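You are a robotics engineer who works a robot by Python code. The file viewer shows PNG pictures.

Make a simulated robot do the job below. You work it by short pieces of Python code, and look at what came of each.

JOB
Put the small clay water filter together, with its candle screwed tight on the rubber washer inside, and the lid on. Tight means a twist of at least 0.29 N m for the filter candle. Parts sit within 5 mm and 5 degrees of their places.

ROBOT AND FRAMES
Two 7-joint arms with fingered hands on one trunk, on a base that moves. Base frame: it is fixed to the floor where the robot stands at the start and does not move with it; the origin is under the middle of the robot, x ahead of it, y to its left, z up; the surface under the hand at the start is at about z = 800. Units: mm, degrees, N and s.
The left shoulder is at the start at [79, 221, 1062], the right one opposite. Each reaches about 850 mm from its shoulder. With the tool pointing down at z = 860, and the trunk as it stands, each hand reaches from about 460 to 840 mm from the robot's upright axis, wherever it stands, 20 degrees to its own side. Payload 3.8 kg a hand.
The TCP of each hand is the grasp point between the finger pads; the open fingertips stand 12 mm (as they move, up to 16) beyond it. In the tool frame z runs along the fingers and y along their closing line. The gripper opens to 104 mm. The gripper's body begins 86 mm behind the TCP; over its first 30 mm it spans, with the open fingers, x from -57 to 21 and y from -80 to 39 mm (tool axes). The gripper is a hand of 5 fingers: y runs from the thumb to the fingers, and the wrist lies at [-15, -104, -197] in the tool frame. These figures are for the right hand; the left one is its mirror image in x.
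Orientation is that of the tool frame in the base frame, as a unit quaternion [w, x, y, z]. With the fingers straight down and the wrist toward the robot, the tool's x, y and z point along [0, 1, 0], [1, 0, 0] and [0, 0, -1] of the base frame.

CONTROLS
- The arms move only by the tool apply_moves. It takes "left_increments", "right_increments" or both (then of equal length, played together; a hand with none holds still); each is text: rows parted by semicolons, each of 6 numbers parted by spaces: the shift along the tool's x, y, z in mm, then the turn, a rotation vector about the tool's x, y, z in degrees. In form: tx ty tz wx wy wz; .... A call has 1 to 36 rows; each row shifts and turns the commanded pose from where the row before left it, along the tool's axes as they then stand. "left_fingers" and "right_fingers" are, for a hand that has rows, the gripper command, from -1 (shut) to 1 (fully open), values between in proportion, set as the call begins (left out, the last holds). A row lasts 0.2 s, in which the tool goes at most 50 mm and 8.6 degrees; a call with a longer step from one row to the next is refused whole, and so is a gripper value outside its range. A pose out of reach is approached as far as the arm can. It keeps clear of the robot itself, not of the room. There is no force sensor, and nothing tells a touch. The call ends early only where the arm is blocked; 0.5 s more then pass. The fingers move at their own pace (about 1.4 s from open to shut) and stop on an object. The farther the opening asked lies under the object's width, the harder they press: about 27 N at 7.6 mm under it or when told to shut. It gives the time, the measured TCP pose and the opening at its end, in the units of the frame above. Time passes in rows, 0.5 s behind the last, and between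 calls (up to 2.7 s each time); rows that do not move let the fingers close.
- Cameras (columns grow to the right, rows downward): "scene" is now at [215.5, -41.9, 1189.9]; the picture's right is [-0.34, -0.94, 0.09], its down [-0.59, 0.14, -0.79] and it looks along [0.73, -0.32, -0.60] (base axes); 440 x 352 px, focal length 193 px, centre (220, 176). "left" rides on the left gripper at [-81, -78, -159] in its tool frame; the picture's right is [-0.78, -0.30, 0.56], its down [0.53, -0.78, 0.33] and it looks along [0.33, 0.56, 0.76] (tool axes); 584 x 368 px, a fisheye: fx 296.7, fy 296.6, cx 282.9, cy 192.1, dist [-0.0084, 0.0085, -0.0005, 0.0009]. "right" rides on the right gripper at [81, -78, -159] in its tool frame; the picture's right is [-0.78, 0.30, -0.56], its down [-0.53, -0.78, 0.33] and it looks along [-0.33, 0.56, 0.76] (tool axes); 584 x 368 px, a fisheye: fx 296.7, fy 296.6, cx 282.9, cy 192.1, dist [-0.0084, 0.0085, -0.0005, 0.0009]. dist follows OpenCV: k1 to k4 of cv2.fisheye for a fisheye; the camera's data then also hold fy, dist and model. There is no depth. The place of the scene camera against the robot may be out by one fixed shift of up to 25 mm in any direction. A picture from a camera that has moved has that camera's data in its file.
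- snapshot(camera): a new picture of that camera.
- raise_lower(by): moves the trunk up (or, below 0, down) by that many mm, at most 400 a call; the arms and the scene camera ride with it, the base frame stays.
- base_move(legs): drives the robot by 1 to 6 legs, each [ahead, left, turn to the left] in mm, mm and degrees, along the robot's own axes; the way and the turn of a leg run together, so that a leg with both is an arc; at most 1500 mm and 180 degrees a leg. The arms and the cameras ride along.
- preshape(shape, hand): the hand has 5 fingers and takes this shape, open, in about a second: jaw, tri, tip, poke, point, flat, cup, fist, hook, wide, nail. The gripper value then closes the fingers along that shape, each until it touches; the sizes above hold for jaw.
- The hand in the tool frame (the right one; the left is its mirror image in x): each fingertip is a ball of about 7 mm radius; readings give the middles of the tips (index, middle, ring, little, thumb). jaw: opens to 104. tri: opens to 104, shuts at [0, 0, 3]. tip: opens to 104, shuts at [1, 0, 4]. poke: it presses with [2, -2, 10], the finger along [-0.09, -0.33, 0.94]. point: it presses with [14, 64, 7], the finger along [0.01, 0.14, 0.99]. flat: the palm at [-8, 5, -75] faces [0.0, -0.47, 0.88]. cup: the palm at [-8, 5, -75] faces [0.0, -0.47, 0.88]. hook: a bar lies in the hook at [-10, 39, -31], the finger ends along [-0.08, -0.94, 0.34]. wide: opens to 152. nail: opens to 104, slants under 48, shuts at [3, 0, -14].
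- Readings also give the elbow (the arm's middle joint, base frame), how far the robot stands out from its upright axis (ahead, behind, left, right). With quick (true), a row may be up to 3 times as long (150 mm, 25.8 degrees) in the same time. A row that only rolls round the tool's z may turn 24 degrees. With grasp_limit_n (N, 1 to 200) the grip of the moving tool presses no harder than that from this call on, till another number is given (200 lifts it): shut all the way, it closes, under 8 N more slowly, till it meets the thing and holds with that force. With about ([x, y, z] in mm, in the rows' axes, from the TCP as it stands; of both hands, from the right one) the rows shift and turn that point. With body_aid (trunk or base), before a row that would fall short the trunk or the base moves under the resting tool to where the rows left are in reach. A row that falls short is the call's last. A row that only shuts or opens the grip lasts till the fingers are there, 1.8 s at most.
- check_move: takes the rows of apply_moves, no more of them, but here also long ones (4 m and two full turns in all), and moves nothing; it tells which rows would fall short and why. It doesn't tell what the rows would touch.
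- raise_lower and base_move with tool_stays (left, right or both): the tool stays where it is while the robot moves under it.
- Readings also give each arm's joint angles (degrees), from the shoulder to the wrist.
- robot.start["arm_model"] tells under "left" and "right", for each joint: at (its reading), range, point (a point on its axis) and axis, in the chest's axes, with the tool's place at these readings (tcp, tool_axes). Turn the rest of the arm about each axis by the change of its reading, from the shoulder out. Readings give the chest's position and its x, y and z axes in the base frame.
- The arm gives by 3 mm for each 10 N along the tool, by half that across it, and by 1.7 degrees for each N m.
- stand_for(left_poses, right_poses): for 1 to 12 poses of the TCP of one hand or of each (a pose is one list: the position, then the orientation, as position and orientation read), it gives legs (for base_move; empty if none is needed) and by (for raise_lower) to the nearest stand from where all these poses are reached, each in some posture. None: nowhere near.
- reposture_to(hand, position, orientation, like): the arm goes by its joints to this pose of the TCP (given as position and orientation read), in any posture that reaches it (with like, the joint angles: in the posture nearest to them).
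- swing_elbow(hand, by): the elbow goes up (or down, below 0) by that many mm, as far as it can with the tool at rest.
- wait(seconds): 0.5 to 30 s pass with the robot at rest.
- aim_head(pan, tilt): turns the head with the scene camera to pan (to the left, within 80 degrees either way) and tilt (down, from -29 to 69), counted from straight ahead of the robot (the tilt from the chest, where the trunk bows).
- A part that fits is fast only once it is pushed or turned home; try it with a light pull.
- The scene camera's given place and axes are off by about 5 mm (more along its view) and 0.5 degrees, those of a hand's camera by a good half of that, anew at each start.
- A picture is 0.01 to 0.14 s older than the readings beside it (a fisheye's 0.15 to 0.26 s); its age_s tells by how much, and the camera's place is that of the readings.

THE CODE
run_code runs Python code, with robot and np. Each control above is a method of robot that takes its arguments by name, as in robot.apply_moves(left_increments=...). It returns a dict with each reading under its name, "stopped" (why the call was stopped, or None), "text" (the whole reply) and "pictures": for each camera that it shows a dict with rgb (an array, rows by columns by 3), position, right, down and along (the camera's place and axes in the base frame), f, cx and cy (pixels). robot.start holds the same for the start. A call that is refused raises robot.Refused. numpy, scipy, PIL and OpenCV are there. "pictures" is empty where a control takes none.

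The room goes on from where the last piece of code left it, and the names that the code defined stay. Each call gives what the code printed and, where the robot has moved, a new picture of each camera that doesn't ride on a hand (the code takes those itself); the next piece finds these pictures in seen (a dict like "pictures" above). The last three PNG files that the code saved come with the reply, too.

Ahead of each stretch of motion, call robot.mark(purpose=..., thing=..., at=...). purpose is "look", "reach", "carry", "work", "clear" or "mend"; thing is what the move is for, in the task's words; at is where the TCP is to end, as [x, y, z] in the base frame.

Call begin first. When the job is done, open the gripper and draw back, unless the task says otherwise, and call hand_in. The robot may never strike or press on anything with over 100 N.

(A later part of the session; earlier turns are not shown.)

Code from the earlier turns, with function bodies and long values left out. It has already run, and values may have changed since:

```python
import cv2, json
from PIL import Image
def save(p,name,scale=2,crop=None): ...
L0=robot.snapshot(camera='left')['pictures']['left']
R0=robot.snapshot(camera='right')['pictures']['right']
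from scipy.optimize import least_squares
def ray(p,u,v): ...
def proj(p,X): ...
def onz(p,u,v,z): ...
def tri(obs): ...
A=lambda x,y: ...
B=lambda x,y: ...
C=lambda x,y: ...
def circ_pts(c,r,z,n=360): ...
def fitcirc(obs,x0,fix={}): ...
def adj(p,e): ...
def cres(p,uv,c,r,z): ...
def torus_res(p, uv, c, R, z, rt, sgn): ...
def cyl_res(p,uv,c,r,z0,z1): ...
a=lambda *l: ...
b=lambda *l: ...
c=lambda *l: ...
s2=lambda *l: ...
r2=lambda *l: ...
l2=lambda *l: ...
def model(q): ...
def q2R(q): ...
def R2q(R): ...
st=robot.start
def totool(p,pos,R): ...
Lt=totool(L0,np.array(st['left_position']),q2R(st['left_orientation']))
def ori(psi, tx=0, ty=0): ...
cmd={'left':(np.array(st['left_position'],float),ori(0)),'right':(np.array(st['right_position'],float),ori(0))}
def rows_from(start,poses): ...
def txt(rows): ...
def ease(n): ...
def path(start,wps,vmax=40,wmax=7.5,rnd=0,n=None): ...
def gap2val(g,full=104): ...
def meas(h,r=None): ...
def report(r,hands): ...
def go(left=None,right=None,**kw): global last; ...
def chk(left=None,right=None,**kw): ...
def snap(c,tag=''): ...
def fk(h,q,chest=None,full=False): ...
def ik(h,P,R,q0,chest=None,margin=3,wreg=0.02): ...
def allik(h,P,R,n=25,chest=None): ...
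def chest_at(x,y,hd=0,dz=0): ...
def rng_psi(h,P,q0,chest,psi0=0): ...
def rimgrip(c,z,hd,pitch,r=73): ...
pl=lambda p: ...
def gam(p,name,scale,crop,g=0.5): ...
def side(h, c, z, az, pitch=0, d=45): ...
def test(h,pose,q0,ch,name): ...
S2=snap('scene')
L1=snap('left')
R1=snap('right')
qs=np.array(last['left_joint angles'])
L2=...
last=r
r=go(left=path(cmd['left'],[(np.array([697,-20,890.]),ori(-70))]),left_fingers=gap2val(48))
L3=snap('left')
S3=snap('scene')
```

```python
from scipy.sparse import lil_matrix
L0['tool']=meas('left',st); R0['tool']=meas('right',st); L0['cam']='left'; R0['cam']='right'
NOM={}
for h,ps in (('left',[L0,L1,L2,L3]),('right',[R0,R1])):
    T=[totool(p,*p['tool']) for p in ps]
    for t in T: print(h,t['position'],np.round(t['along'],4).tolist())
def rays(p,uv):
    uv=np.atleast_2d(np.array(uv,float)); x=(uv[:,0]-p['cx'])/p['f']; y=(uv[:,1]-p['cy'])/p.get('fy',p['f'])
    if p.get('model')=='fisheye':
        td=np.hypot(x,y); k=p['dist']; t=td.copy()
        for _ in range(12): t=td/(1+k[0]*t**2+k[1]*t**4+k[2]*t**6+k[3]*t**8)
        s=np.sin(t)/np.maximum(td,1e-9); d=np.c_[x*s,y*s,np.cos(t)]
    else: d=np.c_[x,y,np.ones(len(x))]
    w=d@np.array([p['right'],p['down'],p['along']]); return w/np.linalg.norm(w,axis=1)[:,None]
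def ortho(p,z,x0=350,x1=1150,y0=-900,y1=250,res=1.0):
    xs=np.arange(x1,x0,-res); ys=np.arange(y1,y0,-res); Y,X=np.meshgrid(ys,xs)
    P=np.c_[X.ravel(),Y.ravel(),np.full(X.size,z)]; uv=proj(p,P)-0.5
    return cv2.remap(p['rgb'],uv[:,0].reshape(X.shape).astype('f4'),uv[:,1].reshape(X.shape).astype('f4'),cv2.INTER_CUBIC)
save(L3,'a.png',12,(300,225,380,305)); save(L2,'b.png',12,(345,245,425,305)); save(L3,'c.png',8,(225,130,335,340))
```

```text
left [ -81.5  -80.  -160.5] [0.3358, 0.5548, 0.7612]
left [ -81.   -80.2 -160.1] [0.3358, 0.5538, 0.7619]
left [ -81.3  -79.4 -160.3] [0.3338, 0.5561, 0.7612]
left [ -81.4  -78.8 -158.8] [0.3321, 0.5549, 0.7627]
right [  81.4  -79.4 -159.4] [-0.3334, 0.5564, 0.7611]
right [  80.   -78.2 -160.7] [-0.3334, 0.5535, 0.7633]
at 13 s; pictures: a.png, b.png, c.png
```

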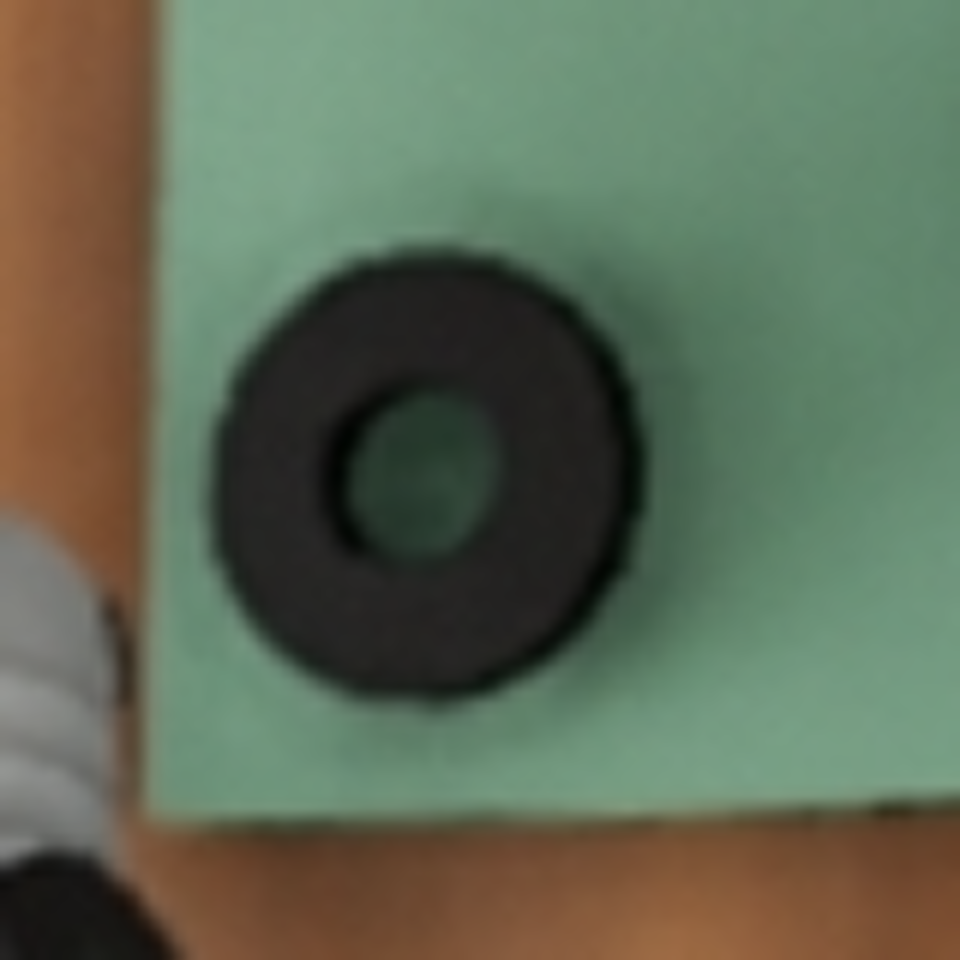

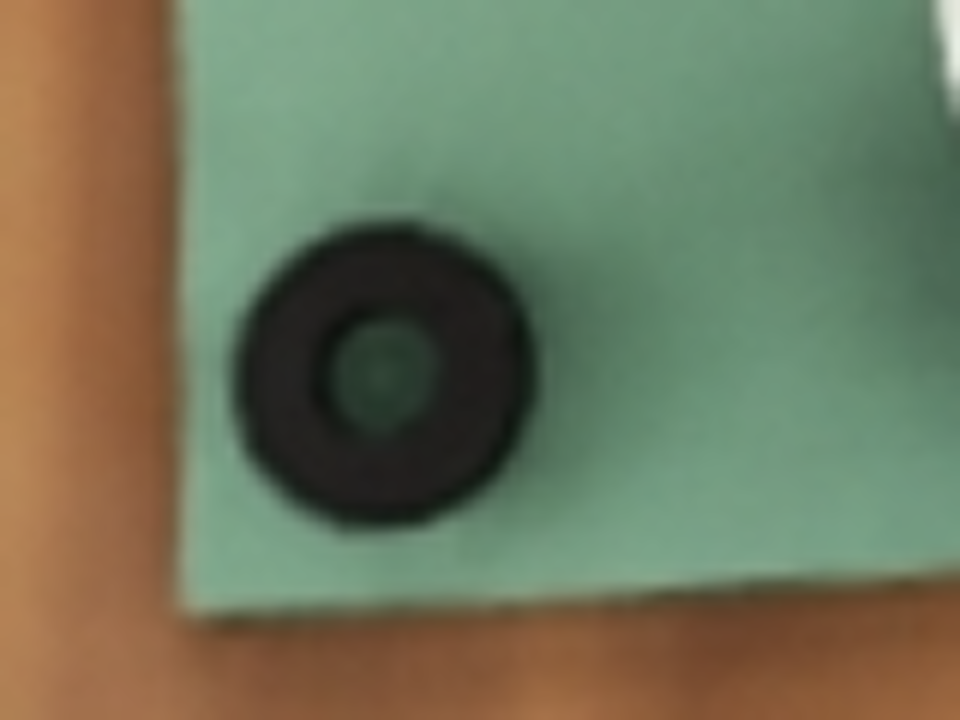

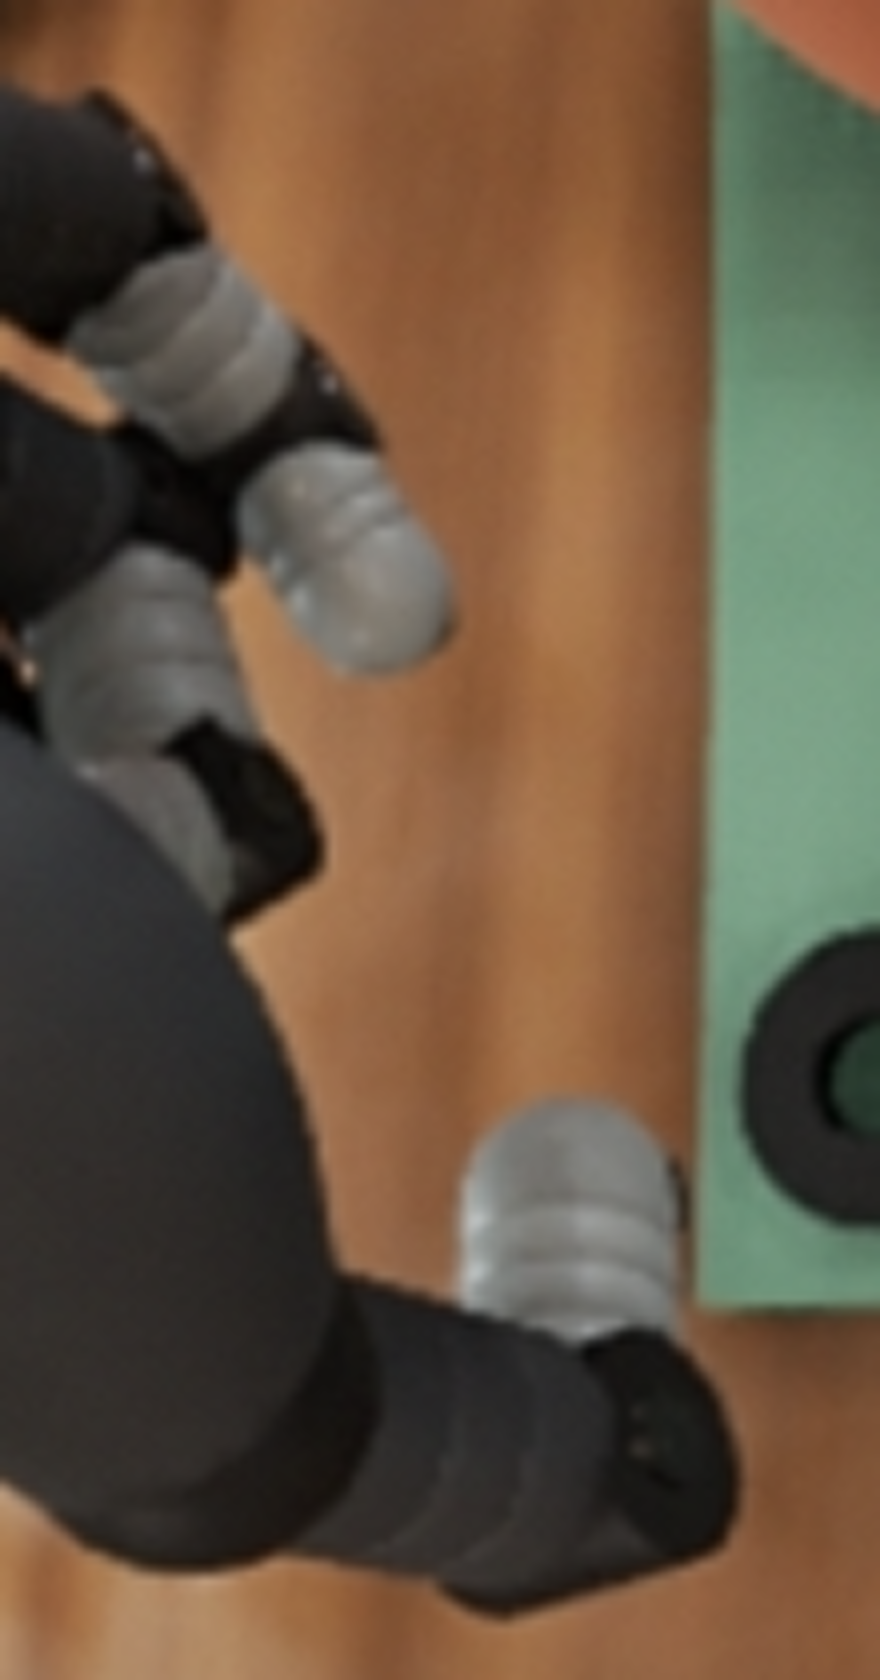

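```python
def handmask(h):
    m=np.full((368,584),255,np.uint8)
    poly=np.array([(0,235),(70,225),(130,165),(190,125),(250,135),(295,165),(290,260),(325,290),(345,330),(340,350),(280,345),(190,300),(150,368),(0,368)])
    if h=='right': poly=np.c_[581-poly[:,0],poly[:,1]]
    cv2.fillPoly(m,[poly.astype(np.int32)],0); return m
sift=cv2.SIFT_create(contrastThreshold=0.015)
def feats(p):
    if 'kp' in p: return
    g=cv2.cvtColor(p['rgb'],cv2.COLOR_RGB2GRAY); g=cv2.resize(g,None,fx=2,fy=2,interpolation=cv2.INTER_CUBIC)
    m=cv2.resize(handmask(p['cam']),None,fx=2,fy=2,interpolation=cv2.INTER_NEAREST)
    k,d=sift.detectAndCompute(g,m); p['kp']=(np.array([x.pt for x in k])-0.25+0.5)/2; p['de']=d
def match(p,q,tol=5):
    feats(p);feats(q); ms=cv2.BFMatcher().knnMatch(p['de'],q['de'],k=2); out=[]
    for m,n in ms:
        if m.distance<0.72*n.distance:
            o=[(p,*p['kp'][m.queryIdx]),(q,*q['kp'][m.trainIdx])]; X,e=tri(o)
            if max(np.abs(e[0]).max(),np.abs(e[1]).max())<tol and (X-p['position'])@p['along']>80 and np.linalg.norm(X)<6000: out.append((m.queryIdx,m.trainIdx,X))
    return out
IM=[L0,L1,L2,L3,R0,R1]
tracks=[]
for i in range(6):
    for j in range(i+1,6):
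        ms=match(IM[i],IM[j]); print(i,j,len(ms),end=' | ')
        tracks+=[([(i,IM[i]['kp'][a_]),(j,IM[j]['kp'][b_])],X,1.0) for a_,b_,X in ms]
def corner_crop(lst,name):
    tiles=[]
    for i,(u,v) in lst:
        x0,y0=int(u)-12,int(v)-12; im=cv2.copyMakeBorder(IM[i]['rgb'],20,20,20,20,cv2.BORDER_CONSTANT)[y0+20:y0+44,x0+20:x0+44]
        im=cv2.resize(im,None,fx=10,fy=10,interpolation=cv2.INTER_CUBIC); cv2.drawMarker(im,(int((u-x0)*10),int((v-y0)*10)),(255,0,0),cv2.MARKER_CROSS,14,1); tiles.append(im)
    while len(tiles)%5: tiles.append(np.zeros_like(tiles[0]))
    Image.fromarray(np.vstack([np.hstack(tiles[k:k+5]) for k in range(0,len(tiles),5)])).save(name)
MAN=dict(FL=[(0,(372.5,221.0)),(2,(360.1,296.2)),(3,(312.3,293.6))],NL=[(0,(414.7,327.5)),(2,(514,281.2)),(3,(544.2,271.8)),(4,(34.3,97.2))],
 FR=[(0,(579,98)),(1,(456.2,211.6)),(2,(344.8,43.2)),(4,(283.5,176.3)),(5,(137.6,92.4))],NR=[(1,(522.4,313.2)),(2,(437.6,14.4)),(4,(241.2,259)),(5,(76.8,176.4))],
 W=[(0,(389.9,226.0)),(2,(377.1,276.3)),(3,(335.7,264.6))],K=[(1,(441,292.6)),(4,(239.2,173.7)),(5,(68.4,84.8))],ST=[(0,(492.5,215.3)),(1,(335.2,353.2))])
corner_crop([o for k in MAN for o in MAN[k]],'a.png')
```

```text
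0 1 44 | 0 2 14 | 0 3 3 | 0 4 8 | 0 5 2 | 1 2 3 | 1 3 1 | 1 4 5 | 1 5 23 | 2 3 49 | 2 4 13 | 2 5 10 | 3 4 3 | 3 5 2 | 4 5 33 |
at 13 s; pictures: a.png
```

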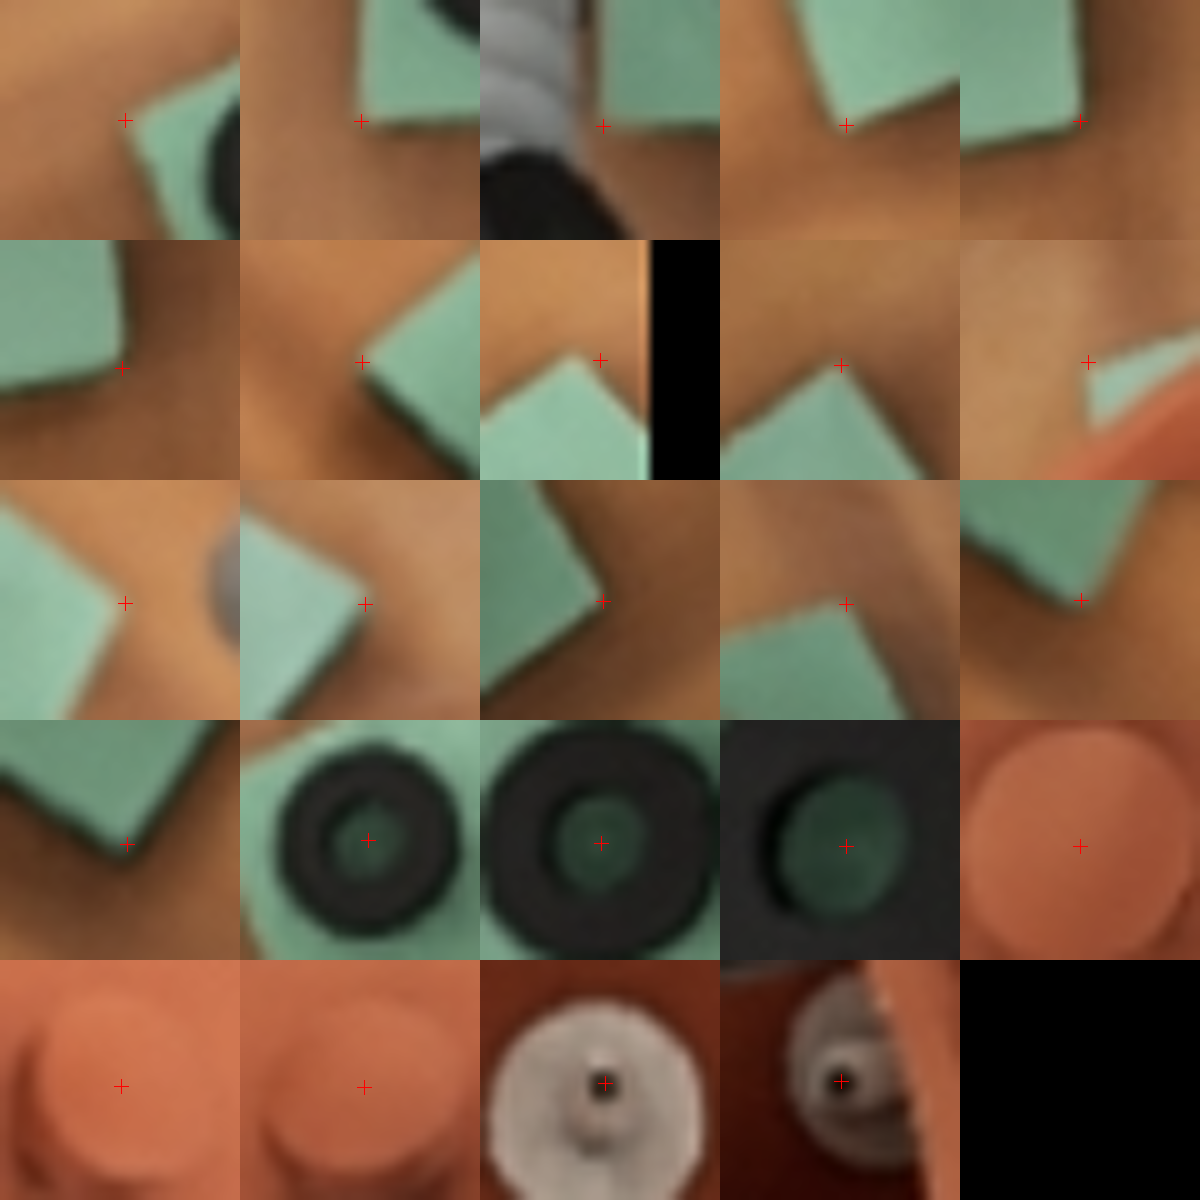

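```python
MAN['FR']=[(0,(576.5,96.7)),(1,(455.8,210.8)),(2,(344.5,44.2)),(4,(283.2,176.2)),(5,(137.9,91.5))]
MAN['NR']=[(1,(522.3,312.8)),(2,(437.0,13.5)),(4,(241.2,259.3)),(5,(76.5,177.2))]
MAN['NL'][2]=(3,(544.4,271.3))
def corr(p,m,e=np.zeros(6)):
    # m: mount error in the tool frame (mm, deg); e: this shot's error in the base frame
    R=p['tool'][1]; return adj(p,np.r_[R@m[:3]+e[:3],R@m[3:6]+e[3:6]])
def BA(IM,tracks,MAN,extra=None,sp=0.5,sr=0.08,verbose=True):
    names=list(MAN); T=[(MAN[k],tri([(IM[i],*uv) for i,uv in MAN[k]])[0],1.5) for k in names]+tracks
    nI=len(IM); off=12+6*nI
    oi=np.array([i for t in T for i,_ in t[0]]); ot=np.array([k for k,t in enumerate(T) for _ in t[0]]); ouv=np.array([uv for t in T for _,uv in t[0]]); ow=np.array([t[2] for t in T for _ in t[0]])
    def cams(q): return [corr(p,q[0:6] if p['cam']=='left' else q[6:12],q[12+6*i:18+6*i]) for i,p in enumerate(IM)]
    pri=np.r_[[3,3,3,.3,.3,.3]*2,[sp,sp,sp,sr,sr,sr]*nI]
    mat=[names.index(k) for k in('FL','NL','FR','NR')]
    def f(q):
        cs=cams(q); X=q[off:].reshape(-1,3); r=np.zeros((len(oi),2))
        for i,cm in enumerate(cs):
            k=oi==i
            if k.any(): r[k]=proj(cm,X[ot[k]])-ouv[k]
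        r=r*ow[:,None]/0.4; s=np.linalg.norm(r,axis=1); r=r*(np.sqrt(2*2.25*(np.sqrt(1+s**2/2.25)-1)+1e-12)/np.maximum(s,1e-6))[:,None]
        z=X[mat,2]
        return np.r_[r.ravel(),q[:off]/pri,(z-z.mean())/0.2,extra(q[:12]) if extra else []]
    x0=np.r_[np.zeros(off),np.array([t[1] for t in T]).ravel()]
    nr=len(f(x0)); Sp=lil_matrix((nr,len(x0)),dtype=int)
    for k,(i,t) in enumerate(zip(oi,ot)):
        o=0 if IM[i]['cam']=='left' else 6
        Sp[2*k:2*k+2,o:o+6]=1; Sp[2*k:2*k+2,12+6*i:18+6*i]=1; Sp[2*k:2*k+2,off+3*t:off+3*t+3]=1
    b0=2*len(oi)
    for k in range(off): Sp[b0+k,k]=1
    for t in mat: Sp[b0+off:b0+off+4,off+3*t+2]=1
    Sp[b0+off+4:,:12]=1
    from scipy.optimize._numdiff import approx_derivative,group_columns
    Sp=Sp.tocsc(); gr=group_columns(Sp); x=x0.copy(); lam=1e-4
    for it in range(25):
        r=f(x); J=approx_derivative(f,x,method='2-point',abs_step=1e-4,sparsity=(Sp,gr)).toarray(); H=J.T@J
        while True:
            dx=-np.linalg.solve(H+lam*np.diag(np.diag(H))+1e-9*np.eye(len(x)),J.T@r)
            if (f(x+dx)**2).sum()<=(r**2).sum() or lam>1e3: break
            lam*=10
        x=x+dx; lam=max(lam/10,1e-9)
        if (r**2).sum()-(f(x)**2).sum()<1e-3: break
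    sd=np.sqrt(np.diag(np.linalg.inv(H+1e-9*np.eye(len(x))))); X=x[off:].reshape(-1,3); r=f(x)
    if verbose:
        print('mount L',x[:6].round(2).tolist(),'+-',sd[:6].round(2).tolist()); print('mount R',x[6:12].round(2).tolist(),'+-',sd[6:12].round(2).tolist())
        print('shots',x[12:off].reshape(-1,6).round(2).tolist()); print('median px',np.median(np.abs(r[:b0]))*.4,'extra',r[b0+off+4:])
        for k,nm in enumerate(names): print(nm,X[k],'+-',sd[off+3*k:off+3*k+3],(r[:b0].reshape(-1,2)[ot==k]*.4/1.5).round(1).tolist())
    return x,cams(x),dict(zip(names,X))
xb,CAM,PT=BA(IM,tracks,MAN)
ML,MR=xb[:6],xb[6:12]
```

```text
mount L [2.45, -0.86, -0.29, -0.06, 0.38, 0.42] +- [0.78, 0.99, 2.19, 0.1, 0.09, 0.1]
mount R [-4.1, -3.99, 0.3, 0.32, 0.77, 0.0] +- [1.36, 1.27, 2.19, 0.13, 0.12, 0.11]
shots [[-0.15, 0.53, 0.08, 0.05, 0.06, -0.03], [0.19, -0.59, -0.62, -0.01, 0.0, 0.08], [-0.31, 0.11, -0.31, -0.05, 0.06, -0.04], [0.34, 0.07, 0.86, -0.01, -0.06, -0.04], [-0.1, -0.37, -0.36, -0.01, -0.05, -0.07], [0.03, 0.26, 0.36, 0.08, 0.07, 0.07]]
median px 0.15702716771951014 extra []
FL [727.9   5.6 809.2] +- [0.8 0.8 2.4] [[0.1, 0.1], [0.1, 0.0], [-0.1, 0.0]]
NL [529.1  22.2 809.2] +- [0.9 0.9 2.4] [[-0.8, -0.1], [-0.4, -0.0], [0.2, -0.3], [-0.6, -0.2]]
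FR [ 689.2 -463.2  809.3] +- [1.  1.1 2.4] [[-0.4, 0.1], [-0.2, 0.2], [-0.7, -0.0], [-0.1, 0.6], [0.2, 0.5]]
NR [ 489.7 -447.2  809.2] +- [1.  1.1 2.3] [[-0.0, 0.0], [-0.4, 0.0], [-0.2, 0.5], [-0.1, -0.1]]
W [701.5 -17.7 811.7] +- [1.  0.8 3. ] [[0.0, 0.1], [-0.1, -0.1], [-0.0, 0.1]]
K [ 597.1 -366.   867.4] +- [0.9 0.9 2.4] [[0.1, -0.1], [0.0, -0.2], [-0.1, 0.2]]
ST [ 613.4 -169.9  840.1] +- [0.9 0.9 2.6] [[0.1, 0.1], [-0.1, -0.1]]
at 13 s; pictures: none, as the robot has not moved
```

```python
def overlay(p,name,scale=4,crop=None,curves=[],balls=[],pts=[],g=1):
    crop=crop or (0,0,p['rgb'].shape[1],p['rgb'].shape[0]); im=np.uint8(255*(p['rgb'][crop[1]:crop[3],crop[0]:crop[2]]/255.)**g)
    im=cv2.resize(im,None,fx=scale,fy=scale,interpolation=cv2.INTER_CUBIC); f=lambda X:(proj(p,X)-crop[:2])*scale-0.5
    cols=[(0,255,255),(255,255,0),(255,0,255),(0,255,0),(80,120,255),(255,255,255)]
    for i,cv in enumerate(curves):
        for u in f(cv): 
            if np.abs(u).max()<1e4: cv2.circle(im,tuple(np.int32(np.round(u))),1,cols[i%6],-1)
    for X,rad in balls:
        d=np.array(X)-p['position']; d/=np.linalg.norm(d); e1=np.cross(d,[0,0,1.]); e1/=np.linalg.norm(e1); e2=np.cross(d,e1); t=np.linspace(0,2*np.pi,24,endpoint=False)
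        for u in f(X+rad*(np.outer(np.cos(t),e1)+np.outer(np.sin(t),e2))): cv2.circle(im,tuple(np.int32(np.round(u))),1,(255,255,0),-1)
    for X in pts: cv2.drawMarker(im,tuple(np.int32(np.round(f(X)[0]))),(255,0,0),cv2.MARKER_CROSS,14,1)
    Image.fromarray(im).save(name)
def tipsW(p): return p['tool'][0]+p['tips']@p['tool'][1].T
c3=CAM[3]; c2=CAM[2]
overlay(c3,'a.png',6,(220,130,380,340),balls=[(t,7) for t in tipsW(L3)],curves=[circ_pts(PT['W'],17.3,814,40),circ_pts(PT['W'],17.3,809.3,40),circ_pts(PT['W'],7,814,20)])
overlay(c2,'b.png',6,(220,130,380,360),balls=[(t,7) for t in tipsW(L2)])
CL0,CL1,CL2,CL3,CR0,CR1=CAM
h25=lambda p,*l:[(p,x/2.5,y/2.5) for x,y in l]
pp=lambda p,l:[(p,u,v) for u,v in l]
inner=pp(CL0,a((1020,785),(850,828),(660,775),(530,640)))+pp(CR0,b((553,265),(600,400),(720,487),(900,530),(1080,485)))+h25(CL2,(820,290),(870,350),(960,372),(1060,345),(1130,280),(1158,210))+h25(CL3,(606,55),(665,95),(780,70),(900,12))
outer=pp(CL0,a((480,275),(620,120),(820,65),(1020,118),(1170,280)))+pp(CR0,b((560,160),(680,78),(820,55),(1000,110),(1130,220)))+h25(CL2,(800,215),(880,118),(1010,58),(1110,92))
print('inner',fitcirc(inner,[613,-170,972,70]),'outer',fitcirc(outer,[613,-170,972,79]))
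overlay(CL2,'c.png',5,(300,10,510,230),curves=[circ_pts((613.4,-169.9),70.5,973,90),circ_pts((613.4,-169.9),81,973,90)])
```

```text
inner (array([ 613.3, -170.5,  969.2,   70.3]), 1.32) outer (array([ 613.8, -170.7,  973. ,   79.3]), 1.48)
at 13 s; pictures: a.png, b.png, c.png
```

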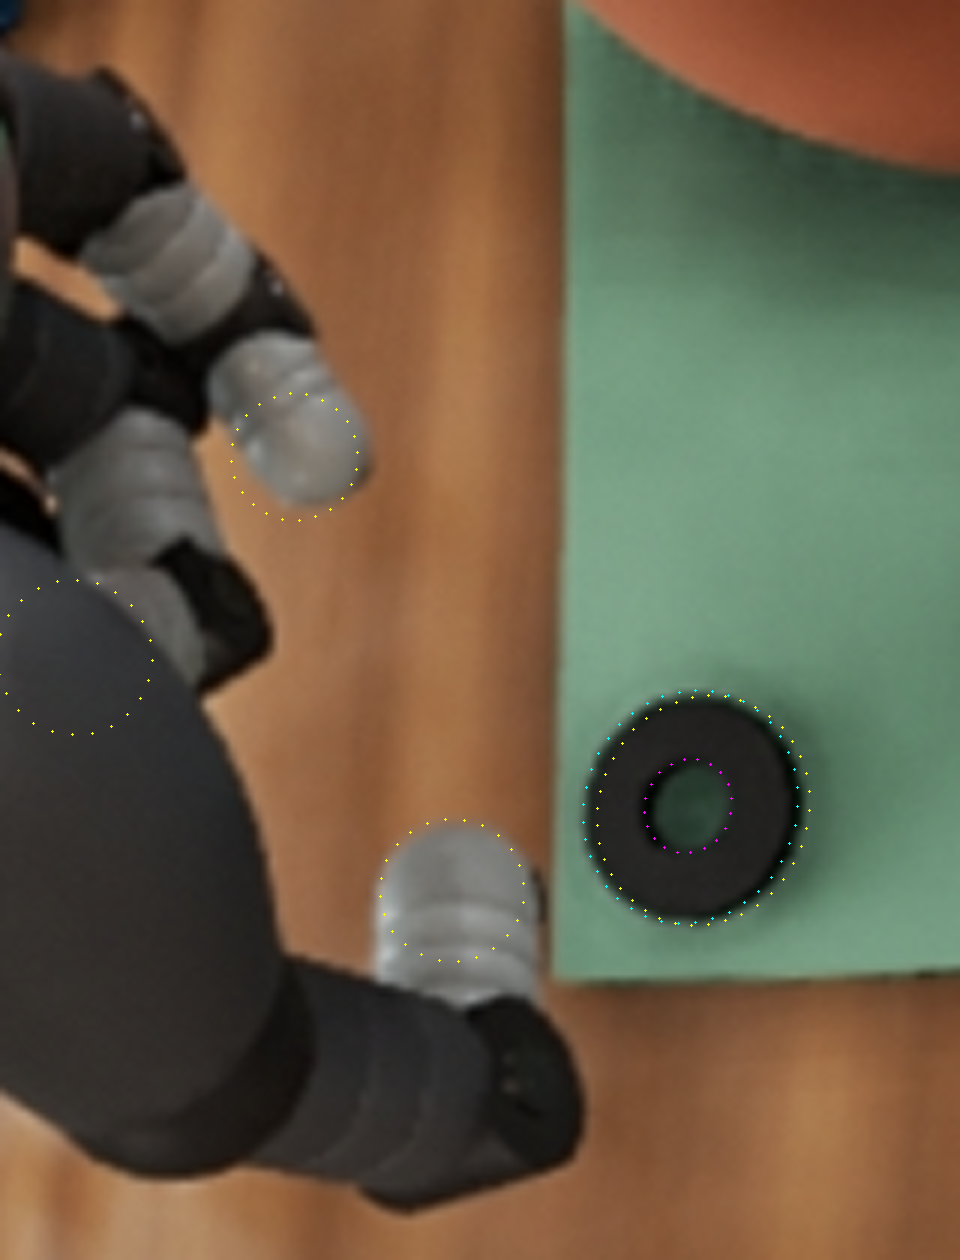

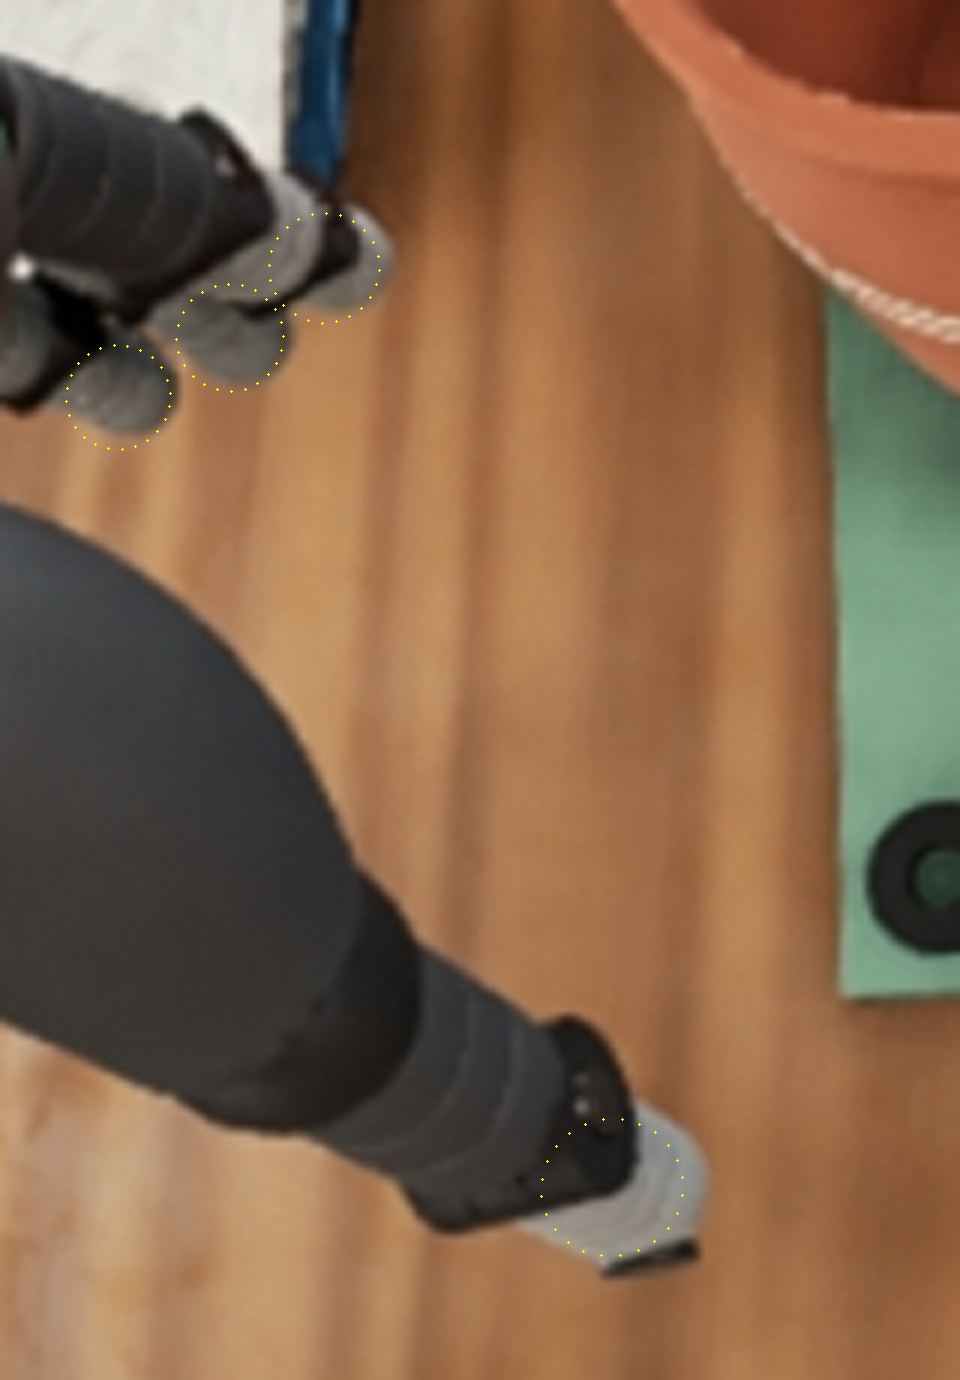

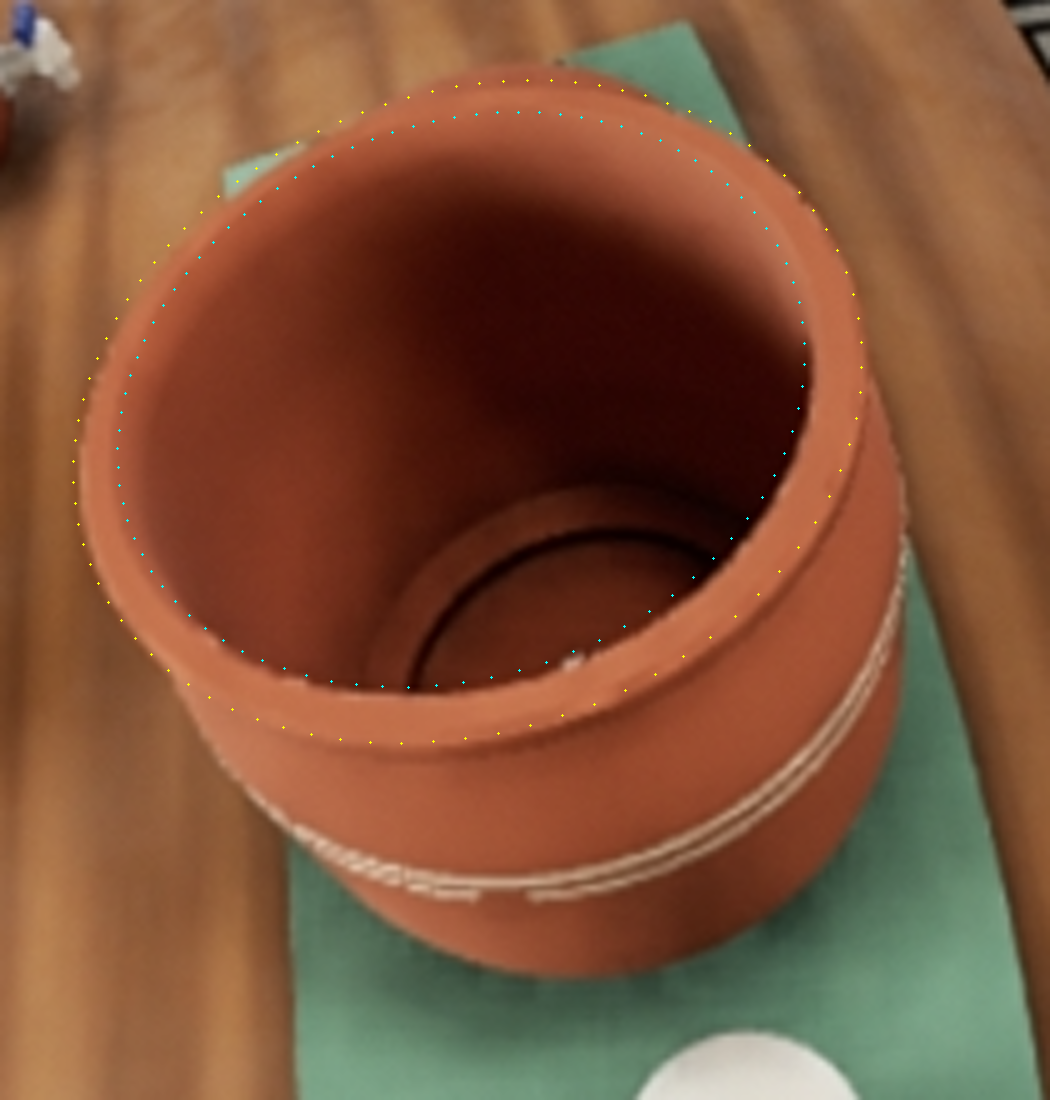

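```python
def calS(p,obs):
    def f(e):
        q=adj(p,e); return np.r_[np.concatenate([(proj(q,X)[0]-uv)/0.4 for X,uv in obs]),(e[:3]-[-4,-10,-17])/8,e[3:]/0.6]
    s=least_squares(f,np.zeros(6)); print(s.x.round(2).tolist(),(s.fun[:-6]*.4).round(1)); return adj(p,s.x),s.x
CS3,eS=calS(S3,[(PT['NL'],(322/3,780/3)),(PT['NR'],(996/3,833/3)),(PT['FR'],(919/3,627/3)),(PT['K'],(840/3,657/3)),(PT['W'],(110+395/10,150+572/10)),(PT['FL'],(110+365/10,150+520/10))])
ad_=np.array([0,.602,.7987]); ax_=np.array([15,-71.3,-153.4])
def caps(p,q,r0,r1=None,n=6):
    r1=r0 if r1 is None else r1
    return [(np.array(p)*(1-t)+np.array(q)*t,r0*(1-t)+r1*t) for t in np.linspace(0,1,n)]
# triangulate a few joints seen in both pictures
Tp,TR=L3['tool']
for nm,ul,us in [('thumbIP',(225+665/8,130+1450/8),(20+617/6,60+748/6)),('thumbtip',(225+572/8,130+1190/8),(20+678/6,60+748/6)),('thumbMCP',(640/2.5,765/2.5),(20+612/6,60+672/6)),('indexMCP',(520/2.5,365/2.5),(20+770/6,60+592/6)),('thumbbase',(520/2.5,610/2.5),(20+612/6,60+598/6))]:
    X,e=tri([(CL3,*ul),(CS3,*us)]); print(nm,TR.T@(X-Tp),e)
print('cam',TR.T@(CL3['position']-Tp))
overlay(CS3,'a.png',10,(45,90,175,200),balls=[(t,7) for t in tipsW(L3)]+[(Tp+TR@(ax_+s*ad_),31) for s in (0,30)],pts=[CL3['position'],Tp+TR@np.array([15,-104,-197.]),Tp],g=0.7)
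```

```text
[-9.61, -8.87, -15.9, -0.32, 0.4, -1.17] [-0.1  0.1  0.   1.2 -1.  -0.2  0.2 -1.5  1.1  0.  -0.2  0.2]
thumbIP [ -5.  -49.2 -19.9] [array([-1.2, -0.8]), array([-0.2,  0.2])]
thumbtip [ -0.7 -26.6 -11.4] [array([-1. , -0.6]), array([-0.2,  0.2])]
thumbMCP [  3.8 -42.9 -51.4] [array([-2.4, -1.3]), array([-0.3,  0.4])]
indexMCP [-14.4  29.2 -82.3] [array([-4.2, -1.6]), array([-0.2,  0.9])]
thumbbase [-14.1 -28.7 -92.5] [array([-2.5, -1. ]), array([-0.1,  0.4])]
cam [ -78.6  -79.6 -159.9]
at 13 s; pictures: a.png
```

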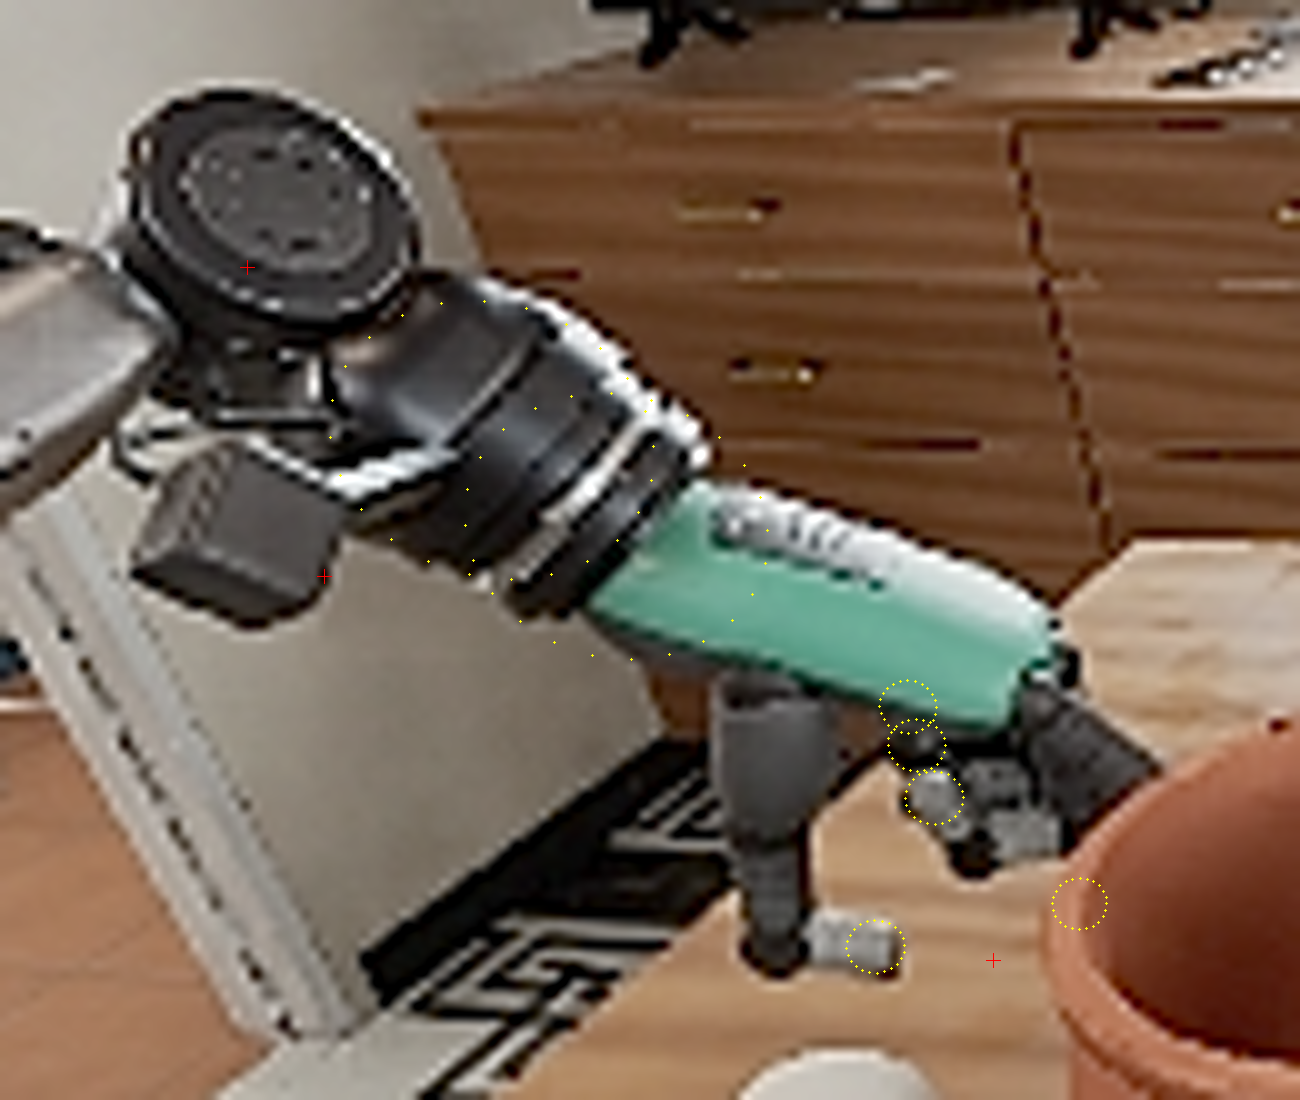

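```python
def ring(s,r,n=32):
    t=np.linspace(0,2*np.pi,n,endpoint=False); e1=np.array([1,0,0]); e2=np.cross(ad_,e1)
    return [(ax_+s*ad_+(r-1)*(np.cos(a_)*e1+np.sin(a_)*e2),1) for a_ in t]
def camballs():
    c0=np.array([-78.6,-79.6,-159.9]); al=Lt['along']; rt=Lt['right']; dn=Lt['down']; o=[]
    for i in np.linspace(-1,1,5):
        for j in np.linspace(-1,1,5):
            for k in (2,-12,-28): o.append((c0+al*k+rt*i*19+dn*j*19,2))
    return o+caps(c0-al*20,ax_-5*ad_,10)
def handmodel(kind,half=22):
    H={}
    H['flange']=sum([ring(s,32) for s in (-20,-10,0,10,20,26,32)],[])
    H['cam']=camballs()
    kn=[(-10,30,-80),(10,30,-80),(28,27,-83),(46,20,-87)]
    H['palm']=sum([caps(k,(15+(k[0]-18)*0.6,-40,-118),11,14) for k in kn],[])+caps((-6,-10,-98),(-6,-30,-105),15)+caps((43,-10,-100),(40,-30,-108),15)
    H['curl']=caps(kn[1],(10,30,-38),11,9)+caps(kn[2],(28,28,-42),11,9)+caps(kn[3],(45,24,-52),11,9)+caps((10,30,-38),(9,5,-32),9,8)+caps((28,28,-42),(25,5,-38),9,8)
    if kind=='nail':
        H['index']=caps(kn[0],(-7,52,-43),11,9)+caps((-7,52,-43),(-3,half+19,-19),9,8)+caps((-3,half+19,-19),(-1,half,-13),8,7)
        H['thumb']=caps((-1,-half,-12),(-2,-half-24,-14),8,9)+caps((-2,-half-24,-14),(0,-42,-50),9,11)+caps((-2,-38,-62),(-4,-30,-90),17)
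    else:
        H['index']=caps(kn[0],(-7,44,-40),11,9)+caps((-7,44,-40),(-1,half,4),9,7)
        H['thumb']=caps((0,-half,3),(0,-half-14,-20),8,9)+caps((0,-half-14,-20),(0,-36,-50),9,11)+caps((-2,-35,-62),(-4,-30,-90),17)
    return H
prof=np.array([(0,818),(55,818),(55,828),(66,828),(73,850),(77,885),(74,930),(70,958),(70,970),(80,970),(81,960),(78,957),(85,890),(80,850),(62,809)],float)
PR=np.vstack([np.linspace(prof[i],prof[i+1],30) for i in range(len(prof)-1)])
from matplotlib.path import Path as MP
```

```text
Traceback (most recent call last):
  File "code24", line 27, in <module>
    from matplotlib.path import Path as MP
ModuleNotFoundError: No module named 'matplotlib'
at 13 s; pictures: none, as the robot has not moved
```

```python
poly=np.vstack([prof,[(0,809)]]).astype(np.float32).reshape(-1,1,2)
ST=np.array([613.4,-170.1,840.])
def clear(H,p,R,c=None):
    c=ST if c is None else c; out={}
    for k,v in H.items():
        X=p+np.array([b_[0] for b_ in v],float)@R.T; rr=np.array([b_[1] for b_ in v]); rad=np.hypot(X[:,0]-c[0],X[:,1]-c[1])
        out[k]=round(min(-cv2.pointPolygonTest(poly,(float(a_),float(z)),True)-r_ for a_,z,r_ in zip(rad,X[:,2],rr)))
    return out
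for kind,wz in (('nail',-8),('tip',8)):
    H=handmodel(kind); print(kind)
    for tx,ty in [(0,0),(4,0),(6,3),(8,0),(8,5),(10,5),(12,0),(12,6),(15,6)]:
        R=ori(-70,tx,ty); row=[]
        for dz in (-2,6,14):
            p=ST+[0,0,dz]-R@np.array([0,0,wz]); row.append(clear(H,p,R))
        print(' ',tx,ty,row[0],'|',min(row[1].values()),min(row[2].values()))
```

```text
nail
  0 0 {'flange': -5, 'cam': 7, 'palm': 6, 'curl': 14, 'index': 14, 'thumb': 9} | -5 -5
  4 0 {'flange': -5, 'cam': 13, 'palm': 11, 'curl': 11, 'index': 11, 'thumb': 12} | -6 -5
  6 3 {'flange': -5, 'cam': 17, 'palm': 13, 'curl': 13, 'index': 10, 'thumb': 14} | -4 -1
  8 0 {'flange': -3, 'cam': 20, 'palm': 9, 'curl': 9, 'index': 9, 'thumb': 16} | -2 1
  8 5 {'flange': -2, 'cam': 21, 'palm': 14, 'curl': 14, 'index': 8, 'thumb': 15} | 1 4
  10 5 {'flange': 1, 'cam': 24, 'palm': 12, 'curl': 12, 'index': 7, 'thumb': 17} | 5 9
  12 0 {'flange': 4, 'cam': 29, 'palm': 6, 'curl': 6, 'index': 7, 'thumb': 19} | 5 5
  12 6 {'flange': 7, 'cam': 25, 'palm': 11, 'curl': 11, 'index': 6, 'thumb': 19} | 7 8
  15 6 {'flange': 14, 'cam': 28, 'palm': 9, 'curl': 9, 'index': 5, 'thumb': 21} | 6 7
tip
  0 0 {'flange': -5, 'cam': 23, 'palm': 5, 'curl': 12, 'index': 17, 'thumb': 17} | -6 0
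  4 0 {'flange': -5, 'cam': 29, 'palm': 9, 'curl': 9, 'index': 15, 'thumb': 19} | -2 5
  6 3 {'flange': 1, 'cam': 33, 'palm': 12, 'curl': 12, 'index': 15, 'thumb': 19} | 4 9
  8 0 {'flange': 3, 'cam': 36, 'palm': 6, 'curl': 6, 'index': 14, 'thumb': 20} | 5 4
  8 5 {'flange': 6, 'cam': 37, 'palm': 12, 'curl': 12, 'index': 14, 'thumb': 20} | 10 10
  10 5 {'flange': 11, 'cam': 39, 'palm': 10, 'curl': 10, 'index': 13, 'thumb': 21} | 9 8
  12 0 {'flange': 12, 'cam': 41, 'palm': 3, 'curl': 3, 'index': 12, 'thumb': 21} | 2 1
  12 6 {'flange': 17, 'cam': 41, 'palm': 9, 'curl': 9, 'index': 12, 'thumb': 21} | 8 7
  15 6 {'flange': 24, 'cam': 41, 'palm': 6, 'curl': 6, 'index': 9, 'thumb': 22} | 5 3
at 13 s; pictures: none, as the robot has not moved
```

```python
Wc=np.array([701.5,-17.7,809.3])
Rw=ori(-70,1.5,3); mid=np.array([-1.5,-0.7,-12.6])
pw=np.array([Wc[0],Wc[1],809.3+7.5])-Rw@mid; print(pw)
r=go(left=path(cmd['left'],[(pw+[0,0,8],Rw)],vmax=25))
L4=snap('left'); CL4=corr(L4,ML); tw=tipsW(L4); print(tw[[0,4]],tw[[0,4]].mean(0))
overlay(CL4,'a.png',8,(230,160,360,320),balls=[(t,7) for t in tw[[0,4]]],curves=[circ_pts(Wc,17,813.3,40),circ_pts(Wc,7,813.3,20)],g=0.7)
```

```text
[703.7 -17.3 804.3]
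t 14.8 stopped None chest [95.0, -242.1, 1070.4] base [53.5, -237.7, -8.5]
left [703.5 -17.6 811.5] err [-0.2 -0.3 -0.8] rot err(base) [-0.1, 0.28, -0.19] gap 48.5 
  tips [[-1.5, 31.0, -14.4], [8.9, -3.4, -47.6], [24.7, -7.5, -55.4], [37.5, -8.2, -61.8], [-0.4, -32.5, -13.3]] 
  q [77.7, 58.8, -59.9, 77.4, 100.7, -68.4, -52.0] elbow [363.5, 179.8, 994.8]
[[712.1 -47.8 825. ]
 [691.6  12.3 825.6]] [701.9 -17.8 825.3]
at 15 s; pictures: scene, a.png
```

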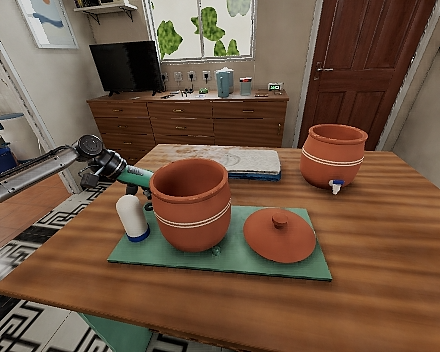

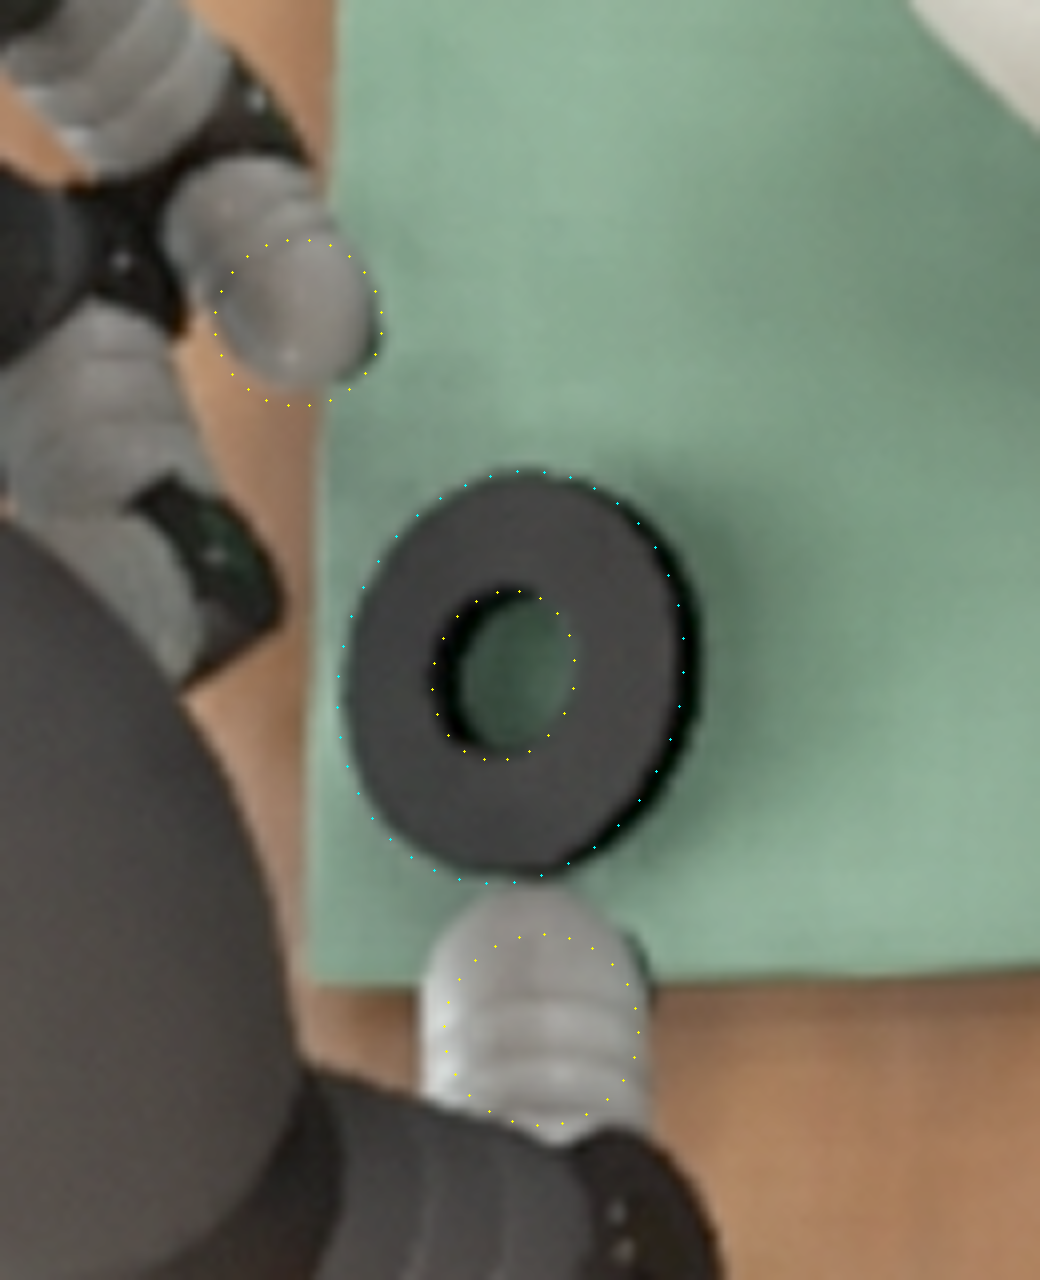

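```python
p1=cmd['left'][0]+[-0.4,0.1,-10.5]
r=go(left=path(cmd['left'],[(p1,Rw)],vmax=4.5))
p_,R_=meas('left'); print((p_+np.array(r['left_fingertips'])@R_.T)[[0,4]])
L5=snap('left'); CL5=corr(L5,ML); tw=tipsW(L5)
overlay(CL5,'a.png',8,(230,160,360,320),balls=[(t,7) for t in tw[[0,4]]],curves=[circ_pts(Wc,17,813.3,40),circ_pts(Wc,7,813.3,20)],g=0.7)
```

```text
t 15.8 stopped None chest [94.6, -242.2, 1070.5] base [53.5, -237.7, -8.5]
left [704.4 -17.1 803.7] err [1.1 0.1 1.9] rot err(base) [0.06, 0.07, -0.05] gap 48.6 
  tips [[-0.5, 30.8, -14.8], [8.9, -3.4, -47.6], [24.7, -7.5, -55.4], [37.5, -8.2, -61.8], [-0.4, -32.5, -13.3]] 
  q [76.7, 58.7, -59.8, 77.2, 100.6, -67.4, -52.7] elbow [362.4, 176.2, 992.4]
[[713.9 -46.8 817.6]
 [692.4  12.7 817.9]]
at 16 s; pictures: scene, a.png
```

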